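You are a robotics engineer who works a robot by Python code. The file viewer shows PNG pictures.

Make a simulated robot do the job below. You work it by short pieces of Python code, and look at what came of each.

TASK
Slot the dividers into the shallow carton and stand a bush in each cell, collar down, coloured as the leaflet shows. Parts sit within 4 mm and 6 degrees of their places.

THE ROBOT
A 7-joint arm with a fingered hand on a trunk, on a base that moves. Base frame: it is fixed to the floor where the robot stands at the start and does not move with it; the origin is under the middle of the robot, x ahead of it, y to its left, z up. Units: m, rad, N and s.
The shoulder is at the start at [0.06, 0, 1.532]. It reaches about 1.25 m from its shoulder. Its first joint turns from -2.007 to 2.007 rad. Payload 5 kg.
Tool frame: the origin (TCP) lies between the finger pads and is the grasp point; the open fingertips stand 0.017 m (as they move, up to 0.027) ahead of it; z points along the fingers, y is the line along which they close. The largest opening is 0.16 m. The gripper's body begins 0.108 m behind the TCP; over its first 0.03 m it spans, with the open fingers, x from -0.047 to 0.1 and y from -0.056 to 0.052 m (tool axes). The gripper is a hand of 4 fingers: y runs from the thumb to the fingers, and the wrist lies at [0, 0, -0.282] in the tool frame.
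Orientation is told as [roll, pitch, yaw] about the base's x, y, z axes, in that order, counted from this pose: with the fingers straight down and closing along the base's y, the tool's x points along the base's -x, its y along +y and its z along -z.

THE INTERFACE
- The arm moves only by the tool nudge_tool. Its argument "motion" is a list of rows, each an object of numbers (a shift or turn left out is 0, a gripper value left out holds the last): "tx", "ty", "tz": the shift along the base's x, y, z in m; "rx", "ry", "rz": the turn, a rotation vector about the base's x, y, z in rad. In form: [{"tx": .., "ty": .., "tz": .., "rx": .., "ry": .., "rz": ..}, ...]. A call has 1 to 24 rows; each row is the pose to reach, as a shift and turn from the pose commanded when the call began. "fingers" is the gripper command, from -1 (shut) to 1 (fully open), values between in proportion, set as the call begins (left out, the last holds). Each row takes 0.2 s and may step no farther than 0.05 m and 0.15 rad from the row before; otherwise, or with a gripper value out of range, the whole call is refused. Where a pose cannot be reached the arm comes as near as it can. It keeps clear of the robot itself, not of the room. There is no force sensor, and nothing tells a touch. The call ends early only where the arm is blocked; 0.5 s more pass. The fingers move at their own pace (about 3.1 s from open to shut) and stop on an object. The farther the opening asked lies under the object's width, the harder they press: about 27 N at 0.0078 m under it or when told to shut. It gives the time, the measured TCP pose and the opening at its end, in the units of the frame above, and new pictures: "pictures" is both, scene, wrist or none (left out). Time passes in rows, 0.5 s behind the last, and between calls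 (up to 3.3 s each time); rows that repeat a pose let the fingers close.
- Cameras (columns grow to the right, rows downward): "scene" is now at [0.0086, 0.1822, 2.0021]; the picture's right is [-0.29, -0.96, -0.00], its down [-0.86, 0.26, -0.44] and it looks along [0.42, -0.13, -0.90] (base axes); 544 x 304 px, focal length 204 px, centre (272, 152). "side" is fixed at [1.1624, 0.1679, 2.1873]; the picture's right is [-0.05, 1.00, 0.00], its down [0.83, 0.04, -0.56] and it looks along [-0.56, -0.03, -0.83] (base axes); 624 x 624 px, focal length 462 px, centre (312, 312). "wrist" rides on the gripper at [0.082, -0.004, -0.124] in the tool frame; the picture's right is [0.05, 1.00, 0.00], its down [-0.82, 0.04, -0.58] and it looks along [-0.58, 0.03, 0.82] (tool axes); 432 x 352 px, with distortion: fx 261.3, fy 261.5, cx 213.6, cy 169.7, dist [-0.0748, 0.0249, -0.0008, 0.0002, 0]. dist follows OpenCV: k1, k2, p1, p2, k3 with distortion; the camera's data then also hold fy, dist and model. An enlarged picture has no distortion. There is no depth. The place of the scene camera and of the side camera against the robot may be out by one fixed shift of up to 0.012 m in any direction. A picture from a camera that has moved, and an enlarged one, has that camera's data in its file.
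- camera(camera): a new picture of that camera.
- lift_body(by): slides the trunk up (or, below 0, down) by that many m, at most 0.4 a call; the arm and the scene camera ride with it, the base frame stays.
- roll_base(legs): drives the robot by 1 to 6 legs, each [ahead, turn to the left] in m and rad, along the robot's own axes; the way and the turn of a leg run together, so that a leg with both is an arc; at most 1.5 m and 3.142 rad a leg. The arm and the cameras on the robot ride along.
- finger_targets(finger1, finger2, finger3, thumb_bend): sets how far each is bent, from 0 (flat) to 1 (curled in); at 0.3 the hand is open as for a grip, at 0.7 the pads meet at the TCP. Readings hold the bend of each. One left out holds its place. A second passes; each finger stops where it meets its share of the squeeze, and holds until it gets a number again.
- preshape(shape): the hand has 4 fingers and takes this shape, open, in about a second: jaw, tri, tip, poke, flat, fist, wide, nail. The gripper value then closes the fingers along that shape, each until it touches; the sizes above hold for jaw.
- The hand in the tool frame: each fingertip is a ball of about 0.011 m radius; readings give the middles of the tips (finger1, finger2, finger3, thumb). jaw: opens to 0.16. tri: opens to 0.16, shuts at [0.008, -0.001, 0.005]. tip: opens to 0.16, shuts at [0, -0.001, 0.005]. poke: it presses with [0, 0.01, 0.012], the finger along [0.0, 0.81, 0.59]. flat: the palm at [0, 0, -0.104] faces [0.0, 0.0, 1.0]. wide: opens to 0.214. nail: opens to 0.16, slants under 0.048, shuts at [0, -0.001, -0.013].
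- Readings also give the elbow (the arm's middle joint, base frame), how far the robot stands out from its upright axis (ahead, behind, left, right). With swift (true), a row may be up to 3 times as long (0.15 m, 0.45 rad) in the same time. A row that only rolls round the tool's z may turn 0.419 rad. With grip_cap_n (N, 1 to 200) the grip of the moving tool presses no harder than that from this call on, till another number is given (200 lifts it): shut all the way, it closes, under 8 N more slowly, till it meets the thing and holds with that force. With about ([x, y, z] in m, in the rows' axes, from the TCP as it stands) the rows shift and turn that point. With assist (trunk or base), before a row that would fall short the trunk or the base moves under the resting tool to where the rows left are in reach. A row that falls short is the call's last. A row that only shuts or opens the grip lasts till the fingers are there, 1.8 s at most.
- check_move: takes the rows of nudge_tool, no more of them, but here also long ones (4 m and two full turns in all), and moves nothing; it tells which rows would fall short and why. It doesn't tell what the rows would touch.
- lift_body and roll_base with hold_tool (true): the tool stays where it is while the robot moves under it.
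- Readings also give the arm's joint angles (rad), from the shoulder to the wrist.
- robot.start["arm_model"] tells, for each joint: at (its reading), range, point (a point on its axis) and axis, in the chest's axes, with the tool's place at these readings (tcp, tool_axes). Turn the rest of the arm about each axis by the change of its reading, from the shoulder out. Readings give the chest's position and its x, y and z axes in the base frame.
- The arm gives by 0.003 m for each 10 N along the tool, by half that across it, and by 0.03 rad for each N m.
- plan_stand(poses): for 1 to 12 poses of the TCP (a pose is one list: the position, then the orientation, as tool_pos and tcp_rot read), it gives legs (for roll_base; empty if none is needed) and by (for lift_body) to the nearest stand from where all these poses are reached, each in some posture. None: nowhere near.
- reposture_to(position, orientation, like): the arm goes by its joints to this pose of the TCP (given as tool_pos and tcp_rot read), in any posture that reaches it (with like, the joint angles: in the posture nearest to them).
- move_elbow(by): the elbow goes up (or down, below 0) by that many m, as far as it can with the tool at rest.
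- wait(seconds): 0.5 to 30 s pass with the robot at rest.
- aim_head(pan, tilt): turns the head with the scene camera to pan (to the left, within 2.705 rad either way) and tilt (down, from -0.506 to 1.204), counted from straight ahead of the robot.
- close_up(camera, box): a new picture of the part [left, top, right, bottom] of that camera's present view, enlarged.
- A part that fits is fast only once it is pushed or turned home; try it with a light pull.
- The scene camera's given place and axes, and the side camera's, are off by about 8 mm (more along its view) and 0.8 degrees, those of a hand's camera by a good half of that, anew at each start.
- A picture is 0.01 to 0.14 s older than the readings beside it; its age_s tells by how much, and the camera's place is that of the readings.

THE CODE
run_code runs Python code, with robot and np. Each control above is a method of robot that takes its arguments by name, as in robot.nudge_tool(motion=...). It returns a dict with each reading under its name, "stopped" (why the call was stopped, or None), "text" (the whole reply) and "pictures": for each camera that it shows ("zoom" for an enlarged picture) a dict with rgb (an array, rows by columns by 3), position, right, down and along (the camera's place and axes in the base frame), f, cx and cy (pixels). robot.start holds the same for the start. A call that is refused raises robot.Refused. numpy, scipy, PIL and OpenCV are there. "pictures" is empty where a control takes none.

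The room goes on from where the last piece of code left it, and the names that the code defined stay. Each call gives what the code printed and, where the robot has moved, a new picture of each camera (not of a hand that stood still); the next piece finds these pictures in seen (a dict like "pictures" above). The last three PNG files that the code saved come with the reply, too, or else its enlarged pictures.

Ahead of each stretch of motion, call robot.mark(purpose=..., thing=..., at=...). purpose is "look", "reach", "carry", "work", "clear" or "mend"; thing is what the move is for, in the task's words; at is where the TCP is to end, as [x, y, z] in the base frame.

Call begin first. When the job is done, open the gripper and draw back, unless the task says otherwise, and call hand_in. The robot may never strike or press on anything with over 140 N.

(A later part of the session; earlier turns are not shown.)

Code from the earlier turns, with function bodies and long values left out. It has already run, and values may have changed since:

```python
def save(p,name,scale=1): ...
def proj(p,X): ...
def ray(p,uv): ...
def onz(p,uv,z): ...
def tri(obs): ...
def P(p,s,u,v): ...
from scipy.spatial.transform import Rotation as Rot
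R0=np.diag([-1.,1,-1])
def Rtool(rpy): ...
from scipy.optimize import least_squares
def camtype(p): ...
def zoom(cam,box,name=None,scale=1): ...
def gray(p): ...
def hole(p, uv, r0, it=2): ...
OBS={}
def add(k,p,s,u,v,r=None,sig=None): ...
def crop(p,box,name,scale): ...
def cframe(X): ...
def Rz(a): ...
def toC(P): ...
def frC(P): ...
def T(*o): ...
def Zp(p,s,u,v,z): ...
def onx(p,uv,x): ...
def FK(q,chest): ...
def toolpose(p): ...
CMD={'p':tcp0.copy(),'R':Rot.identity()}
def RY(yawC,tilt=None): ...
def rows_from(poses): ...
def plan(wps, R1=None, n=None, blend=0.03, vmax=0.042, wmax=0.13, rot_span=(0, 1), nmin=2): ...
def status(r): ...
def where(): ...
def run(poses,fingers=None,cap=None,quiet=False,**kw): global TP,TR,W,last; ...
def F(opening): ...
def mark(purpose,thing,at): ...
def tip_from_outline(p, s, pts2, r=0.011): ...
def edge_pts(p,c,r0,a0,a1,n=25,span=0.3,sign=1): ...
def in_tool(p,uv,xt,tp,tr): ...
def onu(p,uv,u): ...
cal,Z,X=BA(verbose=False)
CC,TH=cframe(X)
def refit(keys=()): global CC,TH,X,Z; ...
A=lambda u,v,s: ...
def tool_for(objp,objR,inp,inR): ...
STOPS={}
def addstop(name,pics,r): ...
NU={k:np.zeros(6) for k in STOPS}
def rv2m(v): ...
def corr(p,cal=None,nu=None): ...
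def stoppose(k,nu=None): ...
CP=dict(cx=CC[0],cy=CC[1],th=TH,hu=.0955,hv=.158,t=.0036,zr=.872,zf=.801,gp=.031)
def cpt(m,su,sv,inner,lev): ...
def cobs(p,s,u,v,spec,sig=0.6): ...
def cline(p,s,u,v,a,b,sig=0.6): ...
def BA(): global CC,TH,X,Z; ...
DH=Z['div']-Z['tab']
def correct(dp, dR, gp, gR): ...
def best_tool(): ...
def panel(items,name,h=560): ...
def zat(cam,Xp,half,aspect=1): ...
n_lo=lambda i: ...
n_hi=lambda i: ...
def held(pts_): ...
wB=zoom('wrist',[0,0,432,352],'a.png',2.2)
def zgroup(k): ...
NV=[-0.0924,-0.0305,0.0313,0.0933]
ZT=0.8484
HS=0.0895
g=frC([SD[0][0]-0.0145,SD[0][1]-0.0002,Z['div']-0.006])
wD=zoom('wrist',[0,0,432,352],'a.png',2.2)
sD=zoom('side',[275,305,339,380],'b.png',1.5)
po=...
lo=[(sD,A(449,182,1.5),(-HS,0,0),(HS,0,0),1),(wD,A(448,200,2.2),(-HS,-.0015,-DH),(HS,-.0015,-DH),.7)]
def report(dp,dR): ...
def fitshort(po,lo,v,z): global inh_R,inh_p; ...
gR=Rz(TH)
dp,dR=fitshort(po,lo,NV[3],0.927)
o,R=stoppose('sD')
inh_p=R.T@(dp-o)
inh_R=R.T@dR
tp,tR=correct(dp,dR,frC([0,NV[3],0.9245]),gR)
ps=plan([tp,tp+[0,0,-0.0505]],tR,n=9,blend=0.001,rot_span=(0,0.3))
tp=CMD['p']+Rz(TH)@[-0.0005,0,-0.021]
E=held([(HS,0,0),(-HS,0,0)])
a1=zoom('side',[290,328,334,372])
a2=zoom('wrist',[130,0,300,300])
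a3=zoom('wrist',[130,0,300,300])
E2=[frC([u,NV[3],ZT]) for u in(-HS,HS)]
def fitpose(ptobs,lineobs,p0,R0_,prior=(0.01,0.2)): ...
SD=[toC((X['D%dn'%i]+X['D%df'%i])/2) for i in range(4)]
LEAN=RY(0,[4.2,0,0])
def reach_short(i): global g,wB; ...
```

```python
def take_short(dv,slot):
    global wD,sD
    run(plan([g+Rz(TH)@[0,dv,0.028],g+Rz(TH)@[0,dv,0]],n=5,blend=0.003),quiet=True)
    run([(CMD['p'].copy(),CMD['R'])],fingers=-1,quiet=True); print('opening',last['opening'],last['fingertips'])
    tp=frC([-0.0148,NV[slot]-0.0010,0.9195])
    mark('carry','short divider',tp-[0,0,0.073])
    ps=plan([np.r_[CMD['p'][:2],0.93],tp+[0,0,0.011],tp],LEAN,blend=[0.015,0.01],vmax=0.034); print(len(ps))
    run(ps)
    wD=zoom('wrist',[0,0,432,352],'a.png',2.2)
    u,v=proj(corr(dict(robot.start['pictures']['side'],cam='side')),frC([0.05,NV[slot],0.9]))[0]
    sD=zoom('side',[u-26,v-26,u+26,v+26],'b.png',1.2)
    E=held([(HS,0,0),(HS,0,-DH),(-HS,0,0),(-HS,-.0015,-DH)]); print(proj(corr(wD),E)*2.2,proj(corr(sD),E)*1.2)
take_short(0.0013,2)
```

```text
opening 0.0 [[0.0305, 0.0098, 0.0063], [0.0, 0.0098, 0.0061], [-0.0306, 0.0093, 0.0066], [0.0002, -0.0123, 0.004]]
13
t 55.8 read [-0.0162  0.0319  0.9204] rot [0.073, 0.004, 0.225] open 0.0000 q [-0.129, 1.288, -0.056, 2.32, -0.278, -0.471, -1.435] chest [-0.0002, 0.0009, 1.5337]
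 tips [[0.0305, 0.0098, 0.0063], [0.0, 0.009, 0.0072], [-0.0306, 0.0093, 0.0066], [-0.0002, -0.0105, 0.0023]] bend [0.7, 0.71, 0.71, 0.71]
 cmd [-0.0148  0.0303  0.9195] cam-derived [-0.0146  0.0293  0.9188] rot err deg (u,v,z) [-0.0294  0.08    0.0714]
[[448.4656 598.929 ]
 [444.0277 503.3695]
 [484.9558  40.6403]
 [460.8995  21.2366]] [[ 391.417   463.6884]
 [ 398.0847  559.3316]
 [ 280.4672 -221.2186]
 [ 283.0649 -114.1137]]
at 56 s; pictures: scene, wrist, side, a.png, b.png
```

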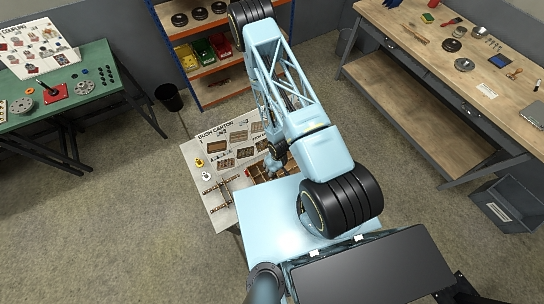

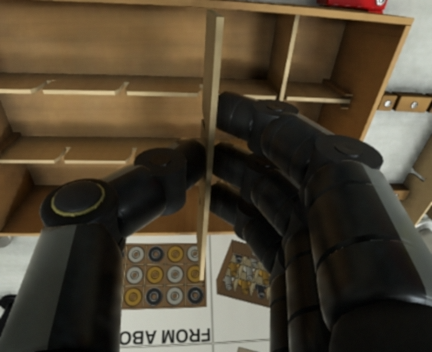

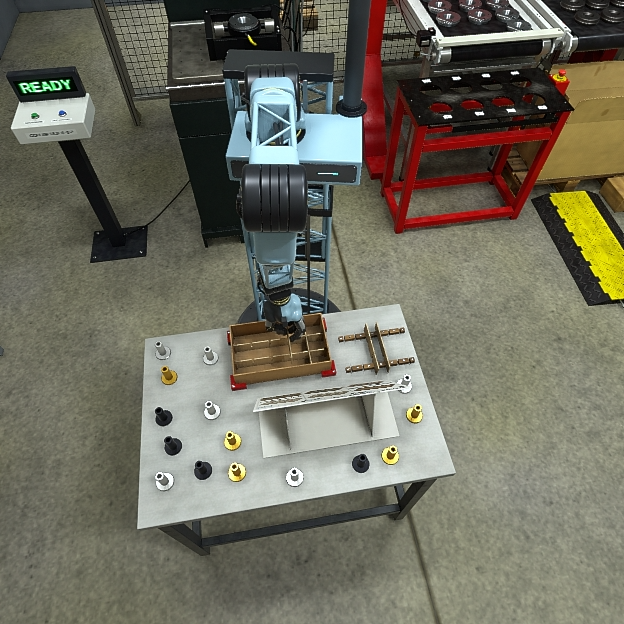

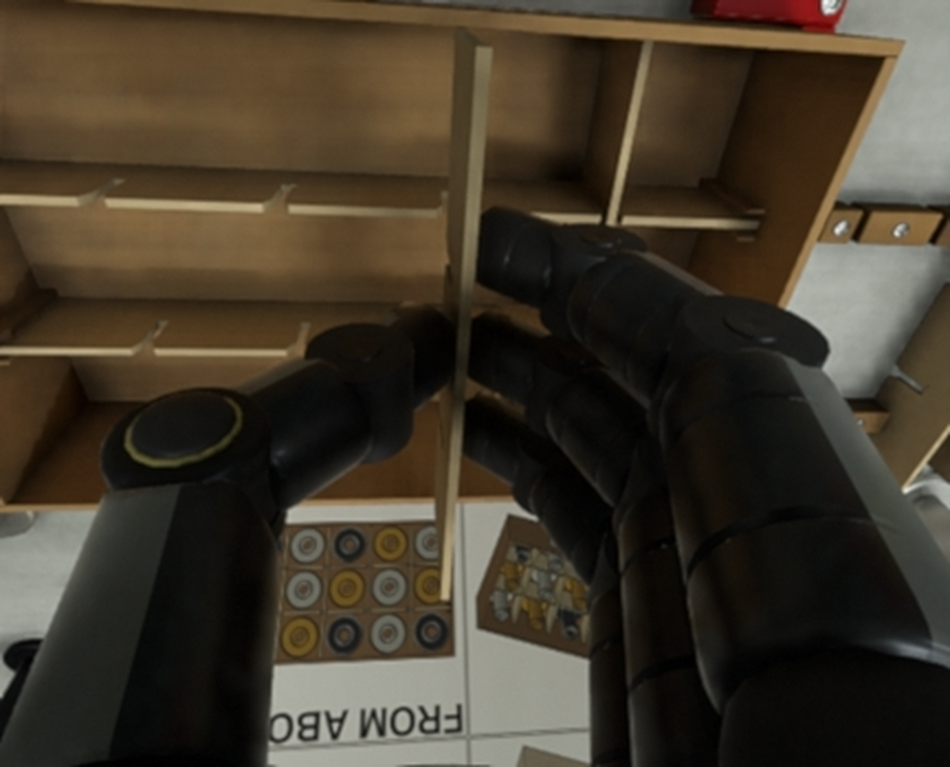

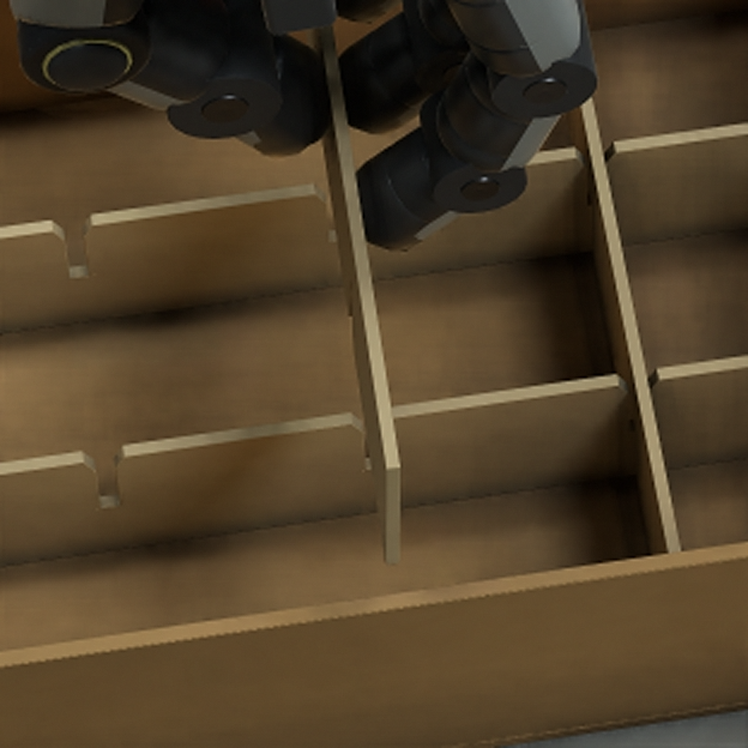

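```python
def stopfit(name,pics,ptobs,lineobs):
    addstop(name,pics,last); NU[name]=np.zeros(6); S=STOPS[name]
    def res(x):
        nu={name:x}; r=[]
        for p,uv,Xp,s in ptobs: r+=list((proj(corr(p,None,nu),Xp)[0]-uv)/s)
        for p,uv,a,b,s in lineobs:
            q=corr(p,None,nu); n=np.cross(a-q['position'],b-q['position']); r.append(q['f']*(n@ray(q,uv))/np.linalg.norm(n)/s)
        o,R=stoppose(name,nu); D=R@S['rR'].T
        return np.r_[r,x[:3]/.0008,x[3:]/.002,(o-S['rp'])/.0008,np.array([D[2,1],D[0,2],D[1,0]])/.002]
    s=least_squares(res,np.zeros(6),x_scale=.001); NU[name]=s.x; print('stop res',np.round(s.fun[:-12],1)); return stoppose(name)
far=(cpt(CP,1,-1,0,'zr'),cpt(CP,1,1,0,'zr')); nearin=(cpt(CP,-1,-1,1,'zr'),cpt(CP,-1,1,1,'zr'))
o,R=stopfit('sE',[wD],[(wD,A(904,41,2.2),cpt(CP,-1,1,0,'zr'),.6),(wD,A(841,229,2.2),X['rackNR'],.6)],[(wD,A(10,512,2.2),*far,.6),(wD,A(500,503,2.2),*far,.6)])
def measure_short(o,R,nt,ft,nb,be,sft,sfb,stc,slot):
    global inh_p,inh_R,dp,dR
    po=[(wD,A(*nt,2.2),(-HS,0,0),.7),(wD,A(*ft,2.2),(HS,0,0),.7),(sD,A(*sft,1.2),(HS,0,0),1),(sD,A(*sfb,1.2),(HS,0,-DH),1)]
    lo=[(sD,A(*stc,1.2),(-HS,0,0),(HS,0,0),1)]+[(wD,A(*b,2.2),(-HS,-.0015,-DH),(HS,-.0015,-DH),.7) for b in(nb,be)]
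    dp,dR=fitshort(po,lo,NV[slot],0.927); report(dp,dR)
    inh_p=R.T@(dp-o); inh_R=R.T@dR; print('tool',toC(o),inh_p,np.degrees(Rot.from_matrix(R0.T@inh_R).as_rotvec()))
measure_short(o,R,(484,47),(445,600),(457,29),(448,230),(393,467),(393,562),(324,35),2)
```

```text
stop res [ 1.1  0.6 -0.7 -0.2  0.1  0.4]
res [-0.8  0.2 -1.1 -0.3 -1.3 -1.7  1.1  1.5  2.4 -0.6 -0.8]
[-0.0015  0.0315  0.9277] [-1.1591  0.0636 -0.4683]
[[ 0.088   0.0307  0.9277]
 [ 0.088   0.0298  0.8826]
 [-0.091   0.0322  0.9278]
 [-0.091   0.0313  0.8828]]
tool [-0.0155  0.0312  0.9199] [-0.014   0.0009 -0.0079] [-5.3525 -0.1385 -0.5251]
at 56 s; pictures: none, as the robot has not moved
```

```python
def insert_short(slot,above=0.0055,du=-0.0003):
    tp,tR=correct(dp,dR,frC([du,NV[slot],0.9245]),gR); end=tp+[0,0,ZT+above-0.9245]
    ps=plan([tp],tR,n=2)
    for f in np.cumsum([.03,.08,.13,.14,.14,.14,.12,.1,.08,.04]): ps.append((tp+(end-tp)*f,tR))
    run(ps)
    E=held([(HS,0,0),(-HS,0,0)]); print(toC(E))
    u,v=proj(corr(dict(robot.start['pictures']['side'],cam='side')),frC([0.03,NV[slot],0.86]))[0]
    a1=zoom('side',[u-26,v-26,u+26,v+26]); a2=zoom('wrist',[100,0,330,300])
    panel([(a1,E,[]),(a2,E,[])],'a.png',h=500)
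insert_short(2)
```

```text
t 58.5 read [-0.0145  0.0326  0.8451] rot [0.095, 0.0, 0.231] open 0.0000 q [-0.11, 1.447, -0.049, 2.18, -0.309, -0.492, -1.428] chest [-0.0002, 0.0005, 1.5333]
 tips [[0.0305, 0.0098, 0.0063], [0.0, 0.009, 0.0072], [-0.0306, 0.0093, 0.0066], [-0.0002, -0.0105, 0.0023]] bend [0.71, 0.71, 0.71, 0.71]
 cmd [-0.0136  0.0302  0.8456] cam-derived [-0.0133  0.0312  0.8452] rot err deg (u,v,z) [ 0.1165 -0.1173 -0.0651]
[[ 0.0895  0.0319  0.8534]
 [-0.0894  0.0323  0.8528]]
at 59 s; pictures: scene, wrist, side, a.png
```

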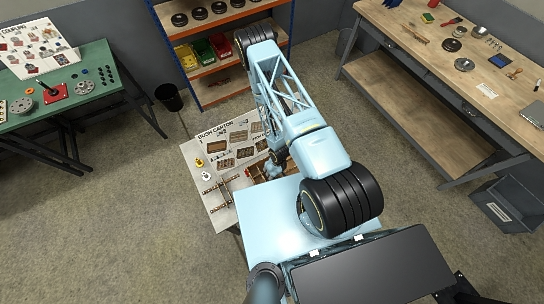

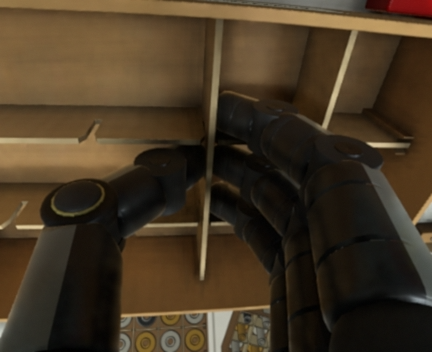

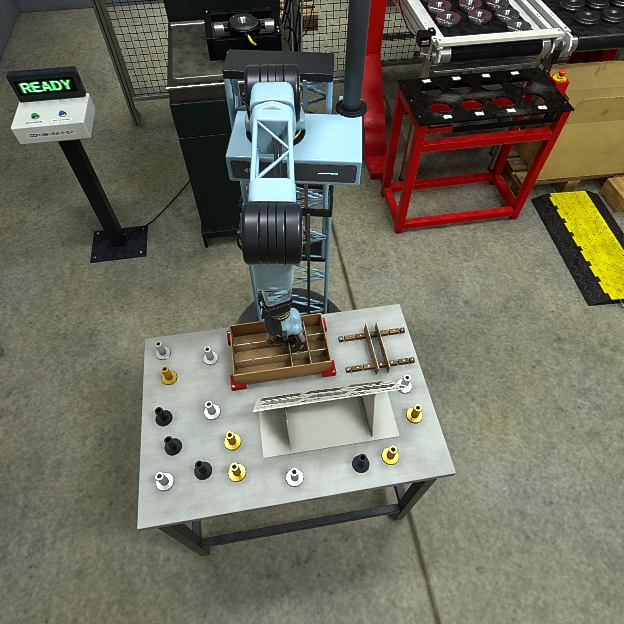

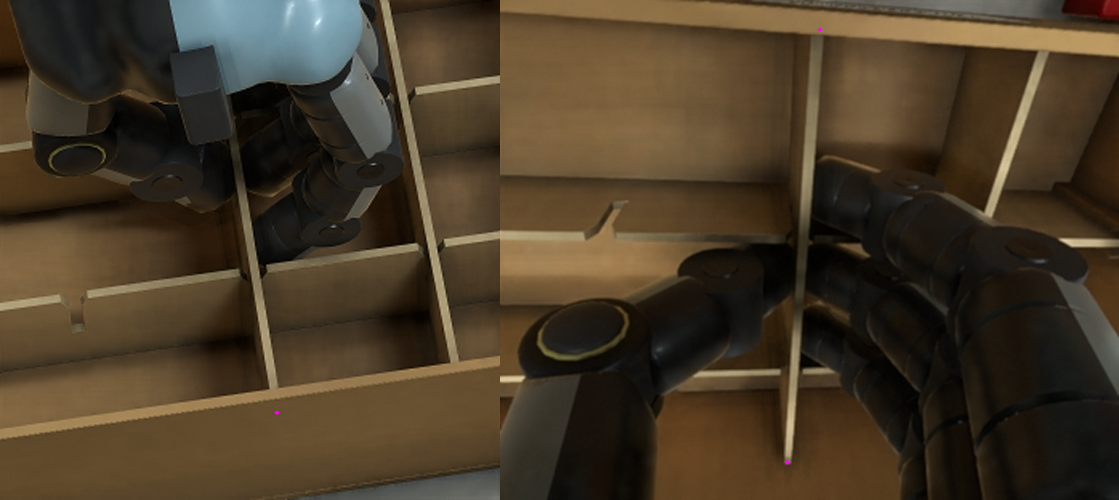

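```python
def release(op=0.0095,thing='short divider'):
    mark('clear',thing,CMD['p']+[0,0,0.07])
    run([(CMD['p'].copy(),CMD['R'])],fingers=F(op),quiet=True)
release()
reach_short(2)
```

```text
t 63.0 read [0.0228 0.3053 0.8712] rot [0.072, 0.002, 0.228] open 0.0097 q [-0.658, 1.339, 0.105, 2.065, 0.134, -0.293, -1.244] chest [-0.0002, 0.0008, 1.5334]
 tips [[0.0308, 0.0148, 0.0058], [0.0001, 0.0143, 0.0061], [-0.0293, 0.0153, 0.0058], [-0.0003, -0.0172, 0.0045]] bend [0.68, 0.68, 0.68, 0.67]
 cmd [0.0249 0.304  0.87  ] cam-derived [0.0252 0.3044 0.8719] rot err deg (u,v,z) [-0.1563 -0.0565  0.1569]
at 63 s; pictures: scene, wrist, side, a.png
```

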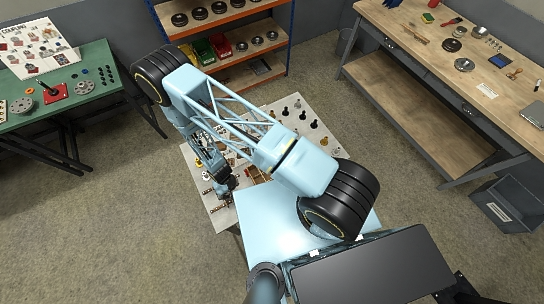

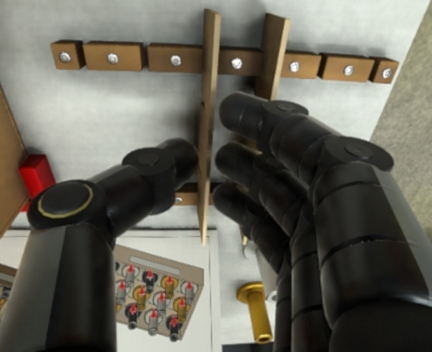

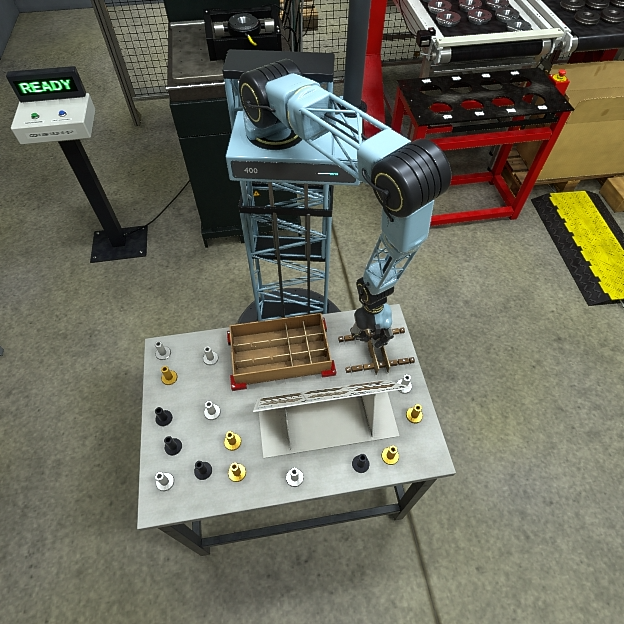

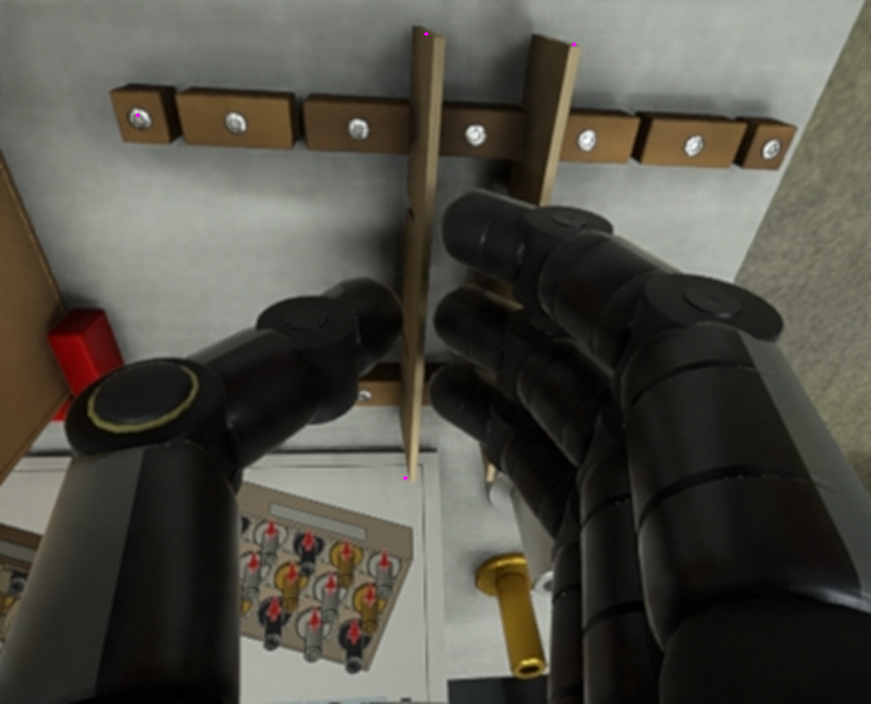

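```python
LEAN=RY(0.2,[5.0,0,0])
take_short(0.0008,1)
```

```text
opening 0.0001 [[0.03, 0.0095, 0.0056], [-0.0012, 0.0091, 0.0054], [-0.0295, 0.0089, 0.0057], [0.0002, -0.0105, 0.0026]]
16
t 69.4 read [-0.0157 -0.0303  0.9196] rot [0.084, 0.0, 0.228] open 0.0001 q [0.019, 1.279, -0.091, 2.29, -0.414, -0.435, -1.468] chest [-0.0003, 0.0007, 1.5336]
 tips [[0.03, 0.0095, 0.0056], [-0.0012, 0.0091, 0.0054], [-0.0303, 0.0087, 0.0057], [0.0002, -0.0105, 0.0026]] bend [0.71, 0.71, 0.71, 0.7]
 cmd [-0.0148 -0.0315  0.9195] cam-derived [-0.0137 -0.0315  0.9206] rot err deg (u,v,z) [-0.1265 -0.0287 -0.0351]
[[445.168  596.7771]
 [438.9979 503.0824]
 [485.7482  41.1967]
 [458.1076  25.1605]] [[ 382.7867  467.7761]
 [ 395.406   566.2802]
 [ 297.1132 -216.2007]
 [ 304.5854 -106.8624]]
at 69 s; pictures: scene, wrist, side, a.png, b.png
```

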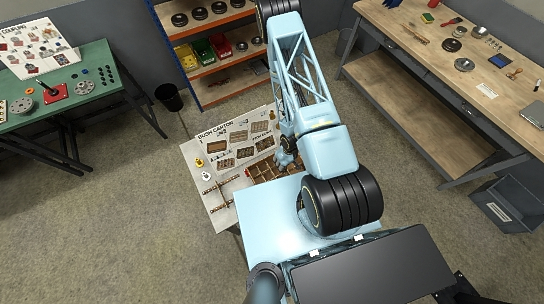

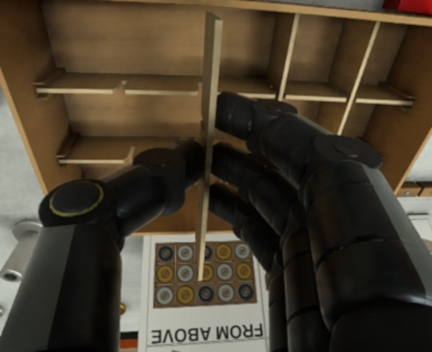

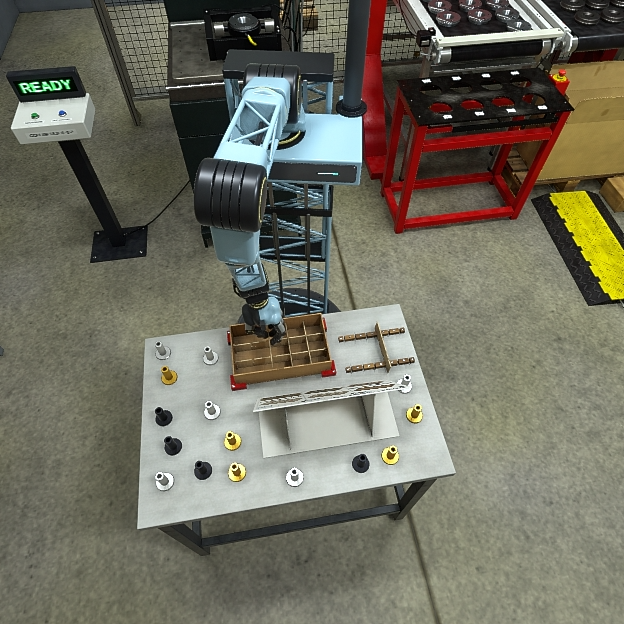

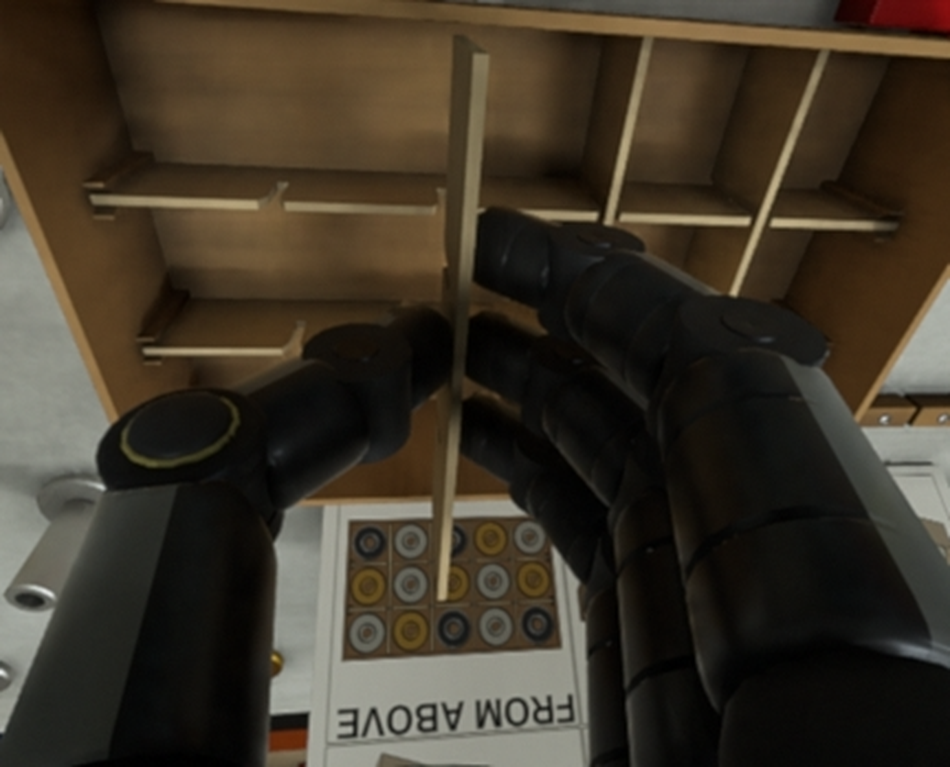

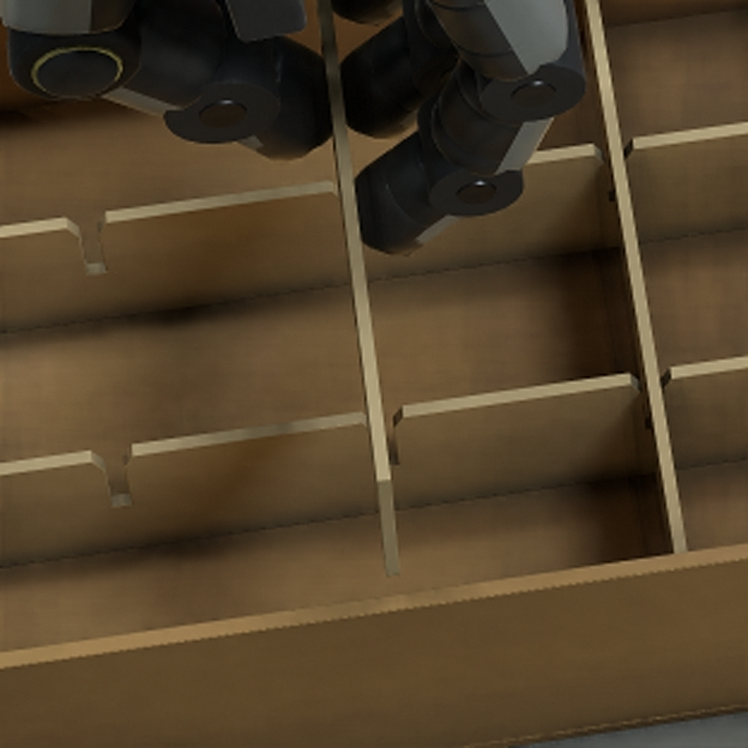

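```python
right=(cpt(CP,-1,-1,0,'zr'),cpt(CP,1,-1,0,'zr')); left=(cpt(CP,-1,1,0,'zr'),cpt(CP,1,1,0,'zr'))
o,R=stopfit('sF',[wD],[(wD,A(31,598,2.2),X['S3top'],.8)],[(wD,A(310,505,2.2),*far,.6),(wD,A(500,499,2.2),*far,.6),(wD,A(2,167,2.2),*right,.6),(wD,A(108,425,2.2),*right,.6),(wD,A(866,410,2.2),*left,.6),(wD,A(650,38,2.2),*nearin,.6)])
measure_short(o,R,(481,54),(442,600),(455,36),(446,230),(384,480),(393,574),(324,5),1)
assert abs(toC(dp)[0])<0.003 and abs(toC(dp)[1]-NV[1])<0.003
insert_short(1)
```

```text
stop res [ 0.3  0.3  0.1 -0.7 -0.3  1.3 -0.3  0.4]
res [-0.1  1.1 -0.8 -1.2 -1.  -2.1  1.   1.1  1.1 -0.6 -0.8]
[ 0.0007 -0.0307  0.9266] [-0.801   0.0358 -0.4917]
[[ 0.0902 -0.0314  0.9265]
 [ 0.0902 -0.0321  0.8815]
 [-0.0888 -0.0299  0.9266]
 [-0.0888 -0.0305  0.8816]]
tool [-0.0147 -0.0304  0.9199] [-0.0154  0.0003 -0.0066] [-5.659   0.0296 -0.7475]
t 72.2 read [-0.016  -0.0295  0.847 ] rot [0.103, 0.002, 0.237] open 0.0001 q [0.037, 1.431, -0.08, 2.159, -0.412, -0.452, -1.484] chest [-0.0002, 0.0008, 1.5336]
 tips [[0.03, 0.0095, 0.0056], [-0.0012, 0.0091, 0.0054], [-0.0303, 0.0087, 0.0057], [0.0002, -0.0105, 0.0026]] bend [0.71, 0.71, 0.71, 0.7]
 cmd [-0.0158 -0.0314  0.8468] cam-derived [-0.0146 -0.0313  0.8481] rot err deg (u,v,z) [0.0092 0.0372 0.0094]
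[[ 0.0896 -0.0306  0.854 ]
 [-0.0894 -0.0306  0.8543]]
at 72 s; pictures: scene, wrist, side, a.png
```

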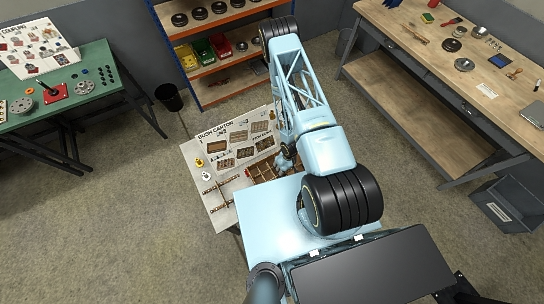

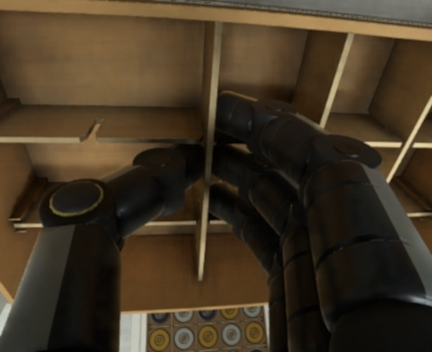

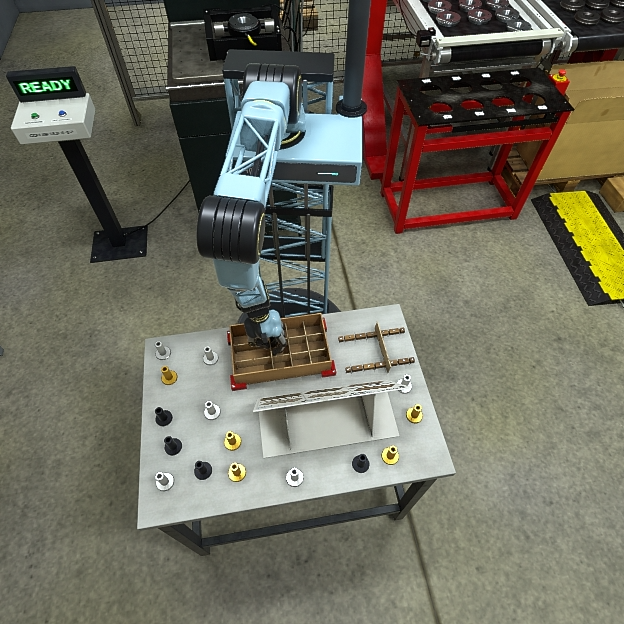

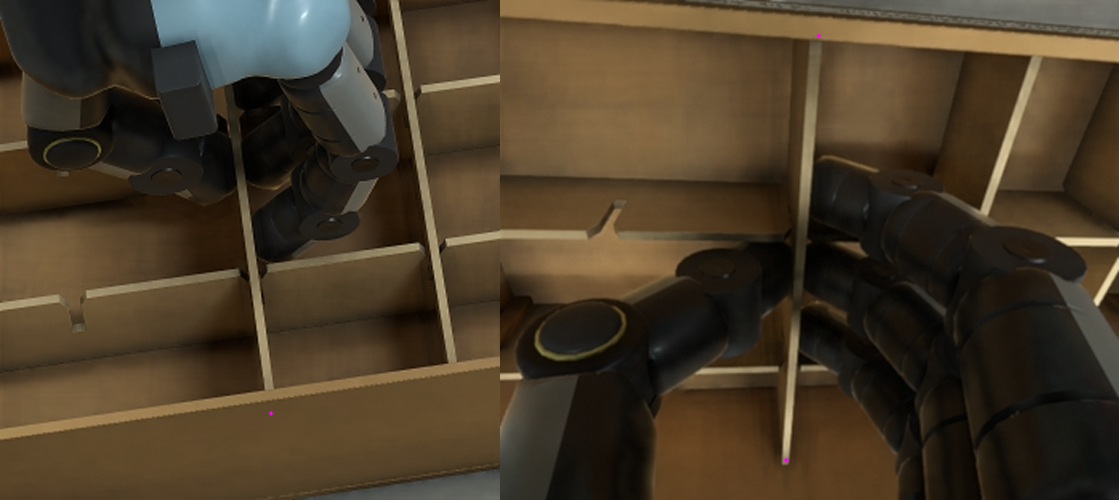

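```python
release()
reach_short(3)
```

```text
t 77.3 read [0.0236 0.3462 0.8707] rot [0.087, -0.001, 0.225] open 0.0101 q [-0.712, 1.333, 0.124, 2.026, 0.178, -0.265, -1.23] chest [-0.0005, 0.0005, 1.5316]
 tips [[0.0303, 0.0155, 0.0069], [0.0002, 0.0148, 0.0061], [-0.0304, 0.0154, 0.0062], [0.0001, -0.0171, 0.0037]] bend [0.68, 0.68, 0.68, 0.67]
 cmd [0.0247 0.3438 0.87  ] cam-derived [0.0249 0.3443 0.8701] rot err deg (u,v,z) [-0.01   -0.1201 -0.1253]
at 77 s; pictures: scene, wrist, side, a.png
```

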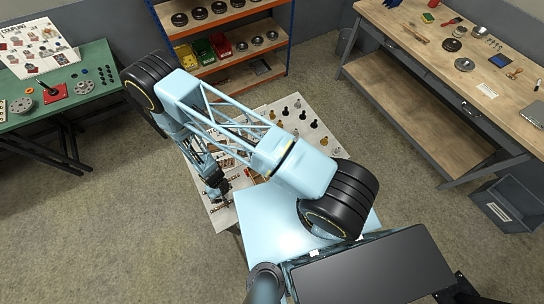

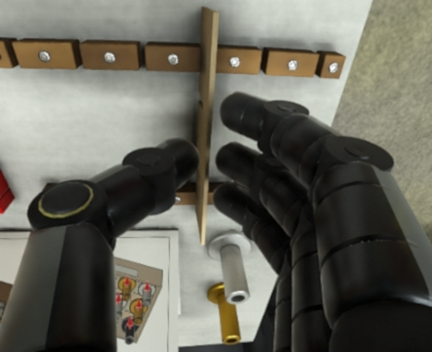

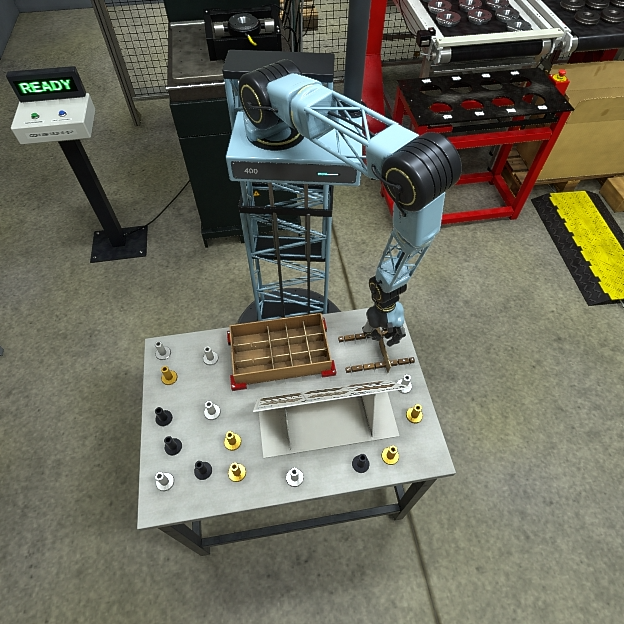

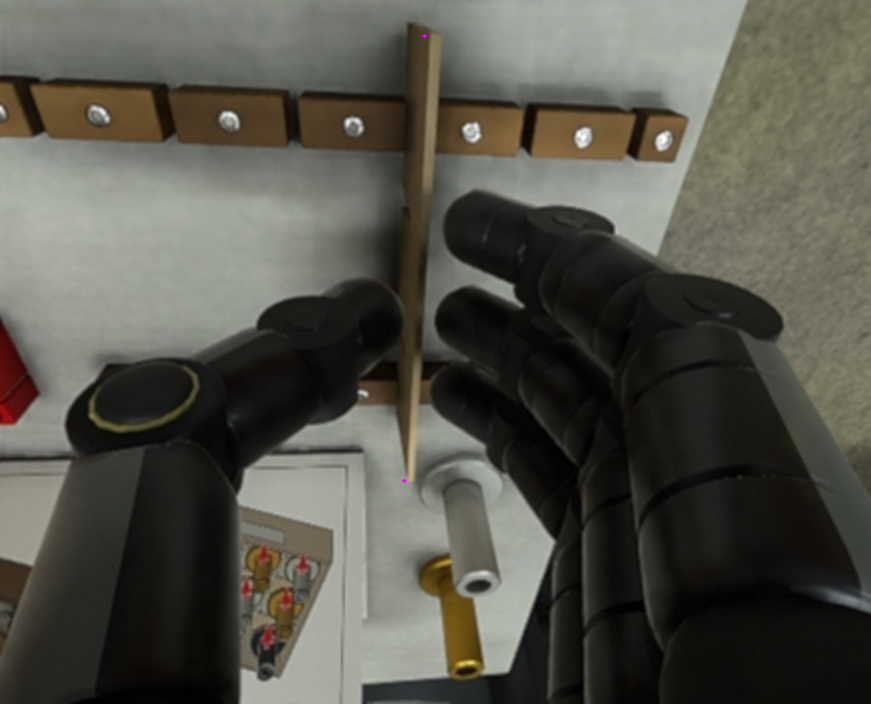

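```python
addstop('sG',[wB],last); NU['sG']=np.zeros(6); wG=wB
add('S5top',wG,2,479,582,sig=.7); add('G4top',wG,2,466,669,sig=.7); add('rackNL',wG,2,663,140,sig=.7)
LEAN=RY(0.5,[5.3,0,0])
take_short(0.0008,0)
```

```text
opening 0.0007 [[0.0296, 0.0088, 0.0059], [-0.0014, 0.0089, 0.0067], [-0.0309, 0.0094, 0.0065], [0.0008, -0.0108, 0.0036]]
19
t 84.2 read [-0.015  -0.092   0.9179] rot [0.089, -0.002, 0.228] open 0.0006 q [0.18, 1.264, -0.099, 2.244, -0.506, -0.37, -1.538] chest [-0.0004, 0.0001, 1.5341]
 tips [[0.0296, 0.0088, 0.0059], [-0.0014, 0.0089, 0.0067], [-0.0309, 0.0094, 0.0065], [0.0008, -0.0108, 0.0036]] bend [0.71, 0.71, 0.71, 0.7]
 cmd [-0.0148 -0.0934  0.9195] cam-derived [-0.0144 -0.0932  0.9206] rot err deg (u,v,z) [-0.1063 -0.1126 -0.3781]
[[442.6685 594.188 ]
 [436.3963 501.8922]
 [482.9846  53.2938]
 [455.6565  33.6785]] [[ 372.7238  480.4345]
 [ 392.797   577.7001]
 [ 309.0691 -210.1308]
 [ 322.9484 -101.7581]]
at 84 s; pictures: scene, wrist, side, a.png, b.png
```

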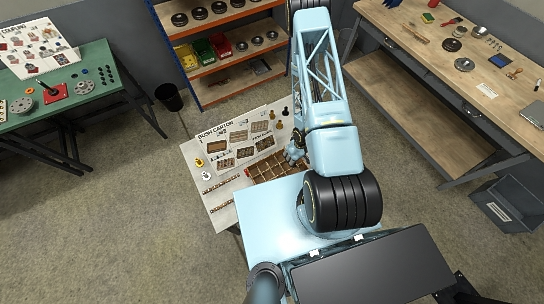

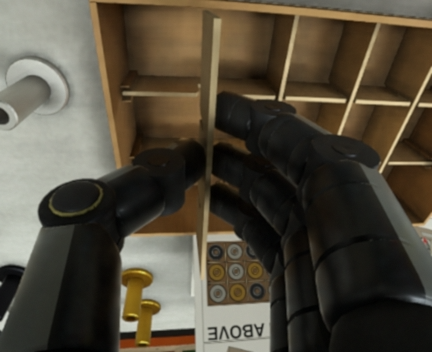

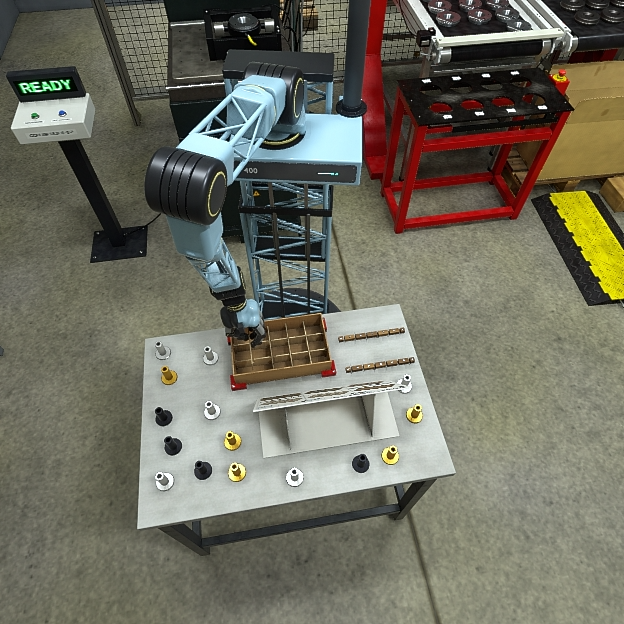

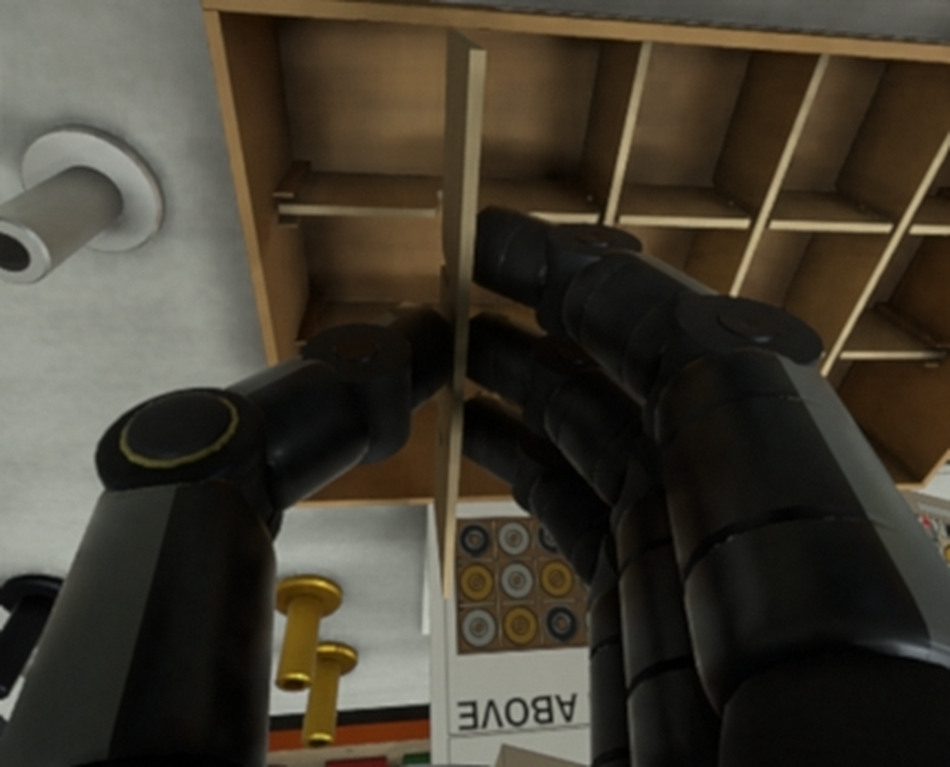

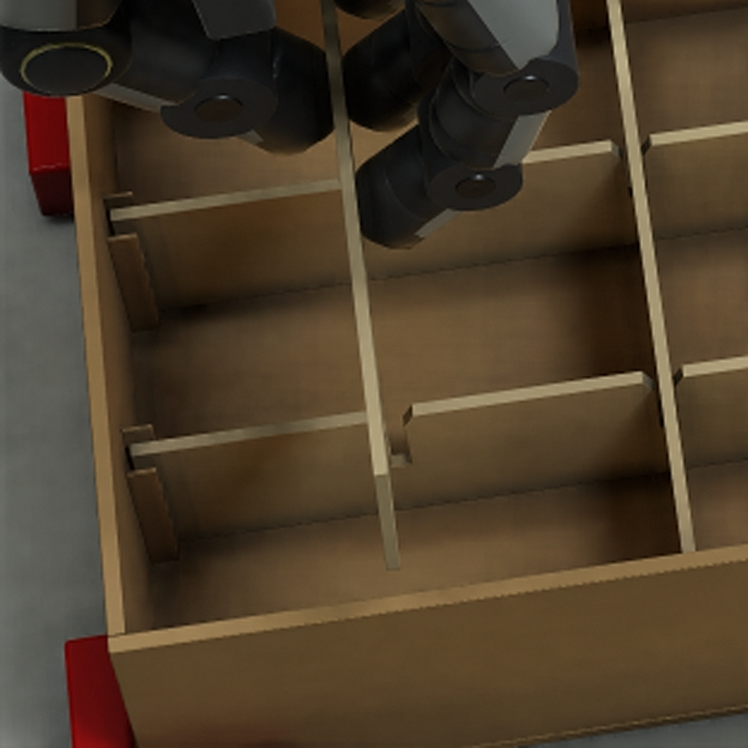

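```python
o,R=stopfit('sH',[wD],[(wD,A(219,11,2.2),cpt(CP,-1,-1,1,'zr'),.7)],[(wD,A(300,506,2.2),*far,.6),(wD,A(500,502,2.2),*far,.6),(wD,A(203,10,2.2),*right,.6),(wD,A(267,365,2.2),*right,.6),(wD,A(650,42,2.2),*nearin,.6)])
measure_short(o,R,(477,50),(448,596),(448,30),(443,230),(380,474),(393,569),(328,5),0)
assert abs(toC(dp)[0])<0.003 and abs(toC(dp)[1]-NV[0])<0.003
insert_short(0,above=0.0105)
```

```text
stop res [-0.7 -0.5 -0.9  0.5 -0.5  0.7  0.6]
res [ 0.9  0.2 -0.9 -0.3 -0.2 -1.3  0.9  1.1 -0.3 -0.4 -0.9]
[-0.0011 -0.0927  0.9259] [-2.0477  0.0284  0.3681]
[[ 0.0884 -0.0921  0.9259]
 [ 0.0884 -0.0937  0.8808]
 [-0.0906 -0.0932  0.926 ]
 [-0.0906 -0.0949  0.8809]]
tool [-0.0156 -0.0932  0.9195] [-0.0146  0.0011 -0.0063] [-7.1706  0.1577  0.1253]
t 86.8 read [-0.0143 -0.0926  0.8536] rot [0.13, 0.002, 0.227] open 0.0006 q [0.23, 1.401, -0.072, 2.112, -0.553, -0.36, -1.524] chest [-0.0004, 0.0003, 1.5342]
 tips [[0.0296, 0.0088, 0.0059], [-0.0014, 0.0089, 0.0067], [-0.0309, 0.0094, 0.0065], [0.0008, -0.0108, 0.0036]] bend [0.71, 0.71, 0.71, 0.7]
 cmd [-0.014  -0.0928  0.8525] cam-derived [-0.0123 -0.0934  0.8528] rot err deg (u,v,z) [0.1551 0.2296 0.0016]
[[ 0.0908 -0.0922  0.8591]
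 [-0.0882 -0.0932  0.86  ]]
at 87 s; pictures: scene, wrist, side, a.png
```

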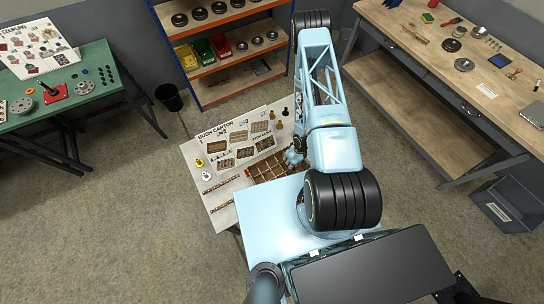

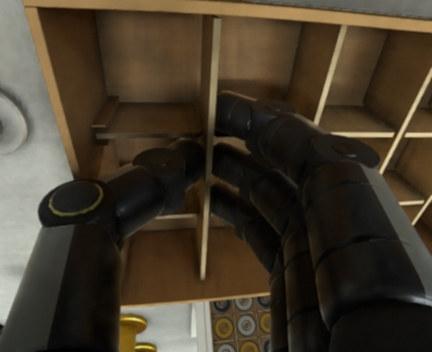

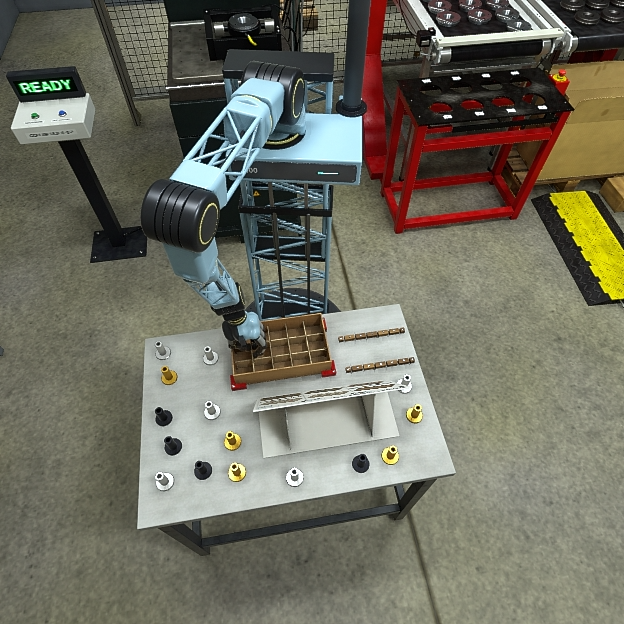

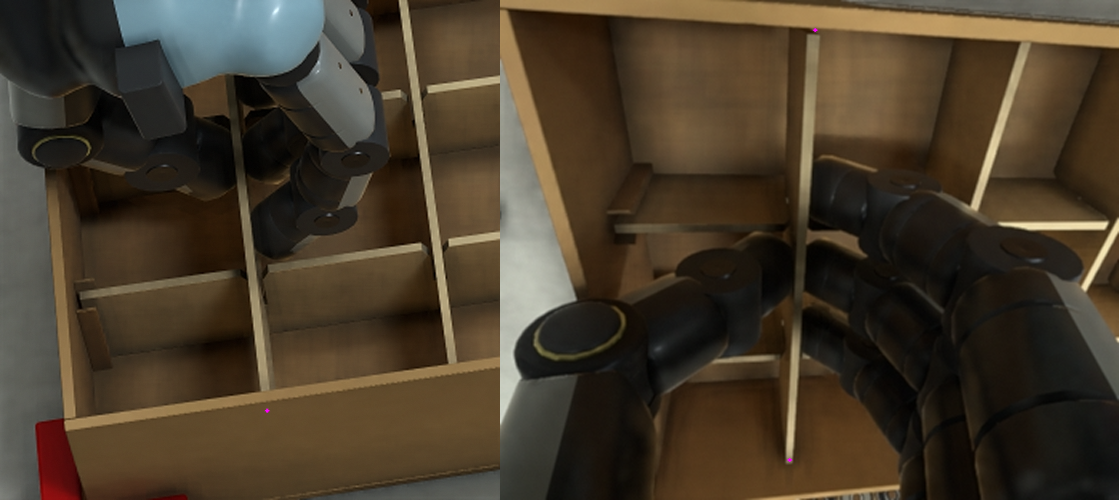

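```python
release(0.009)
a2=zoom('wrist',[0,0,432,352]); 
E=[frC([u,v,ZT]) for u in(-HS,-.031,.031,HS) for v in NV]
panel([(a2,E,[])],'a.png',h=704)
BA()
B={k[:2]:toC(X[k]) for k in X if k.endswith('top')}
for k,v in B.items(): print(k,v)
print('leaflet',toC(X['lfTR']),toC(X['lfTL']),toC(X['lfBR']))
```

```text
cost 94.1 {'side': array([-0.0065, -0.0024, -0.0004,  0.0027, -0.0004, -0.0054]), 'scene': array([ 0.009 ,  0.0055,  0.0173, -0.0083,  0.0071, -0.0015]), 'wrist': array([ 0.0024, -0.0022, -0.0009, -0.0023,  0.0075, -0.0031])}
{'cx': 0.4002, 'cy': 0.012, 'th': 0.2232, 'hu': 0.095, 'hv': 0.1573, 't': 0.0038, 'zr': 0.8755, 'zf': 0.8043, 'gp': 0.031} deg 12.786737073547233 sd [0.0003 0.0003 0.0011 0.0002 0.0002 0.0001 0.0008 0.001  0.001 ]
{'bush': 0.8652, 'div': 0.8435, 'lf': 1.0647, 'lfBR': 0.8063, 'rack': 0.8164, 'scr': 0.8227, 'tab': 0.7983}
big: [(((-1, 1, 0, 'zr'), (1, 1, 0, 'zr'), 'sA'), [2.4]), ('s5', [0.0, 2.6, -1.6, 0.8, 0.2, 0.8, 0.2, -0.4, 0.5, -0.9, -0.4, 0.2]), ('sG', [-0.6, -0.2, -0.5, -0.4, 0.7, -0.2, 1.8, -2.4, -1.3, -0.2, 0.1, -0.5])]
S1 [-0.0664 -0.3945  0.8652]
G1 [ 0.0307 -0.373   0.8652]
K1 [ 0.1699 -0.3889  0.8652]
K2 [ 0.2663 -0.3597  0.8652]
S2 [-0.0209 -0.2356  0.8652]
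S3 [ 0.174  -0.2384  0.8652]
G2 [ 0.2804 -0.1816  0.8652]
S5 [0.1857 0.384  0.8652]
S4 [ 0.3661 -0.3829  0.8652]
K3 [ 0.3523 -0.2731  0.8652]
G3 [ 0.3743 -0.1751  0.8652]
G4 [0.2885 0.3886 0.8652]
G5 [0.4    0.2806 0.8652]
K4 [0.4087 0.1885 0.8652]
S6 [ 0.4158 -0.0103  0.8652]
leaflet [ 0.3025 -0.0946  1.0647] [0.303  0.3249 1.0647] [ 0.1515 -0.0949  0.8063]
at 88 s; pictures: scene, wrist, side, a.png
```

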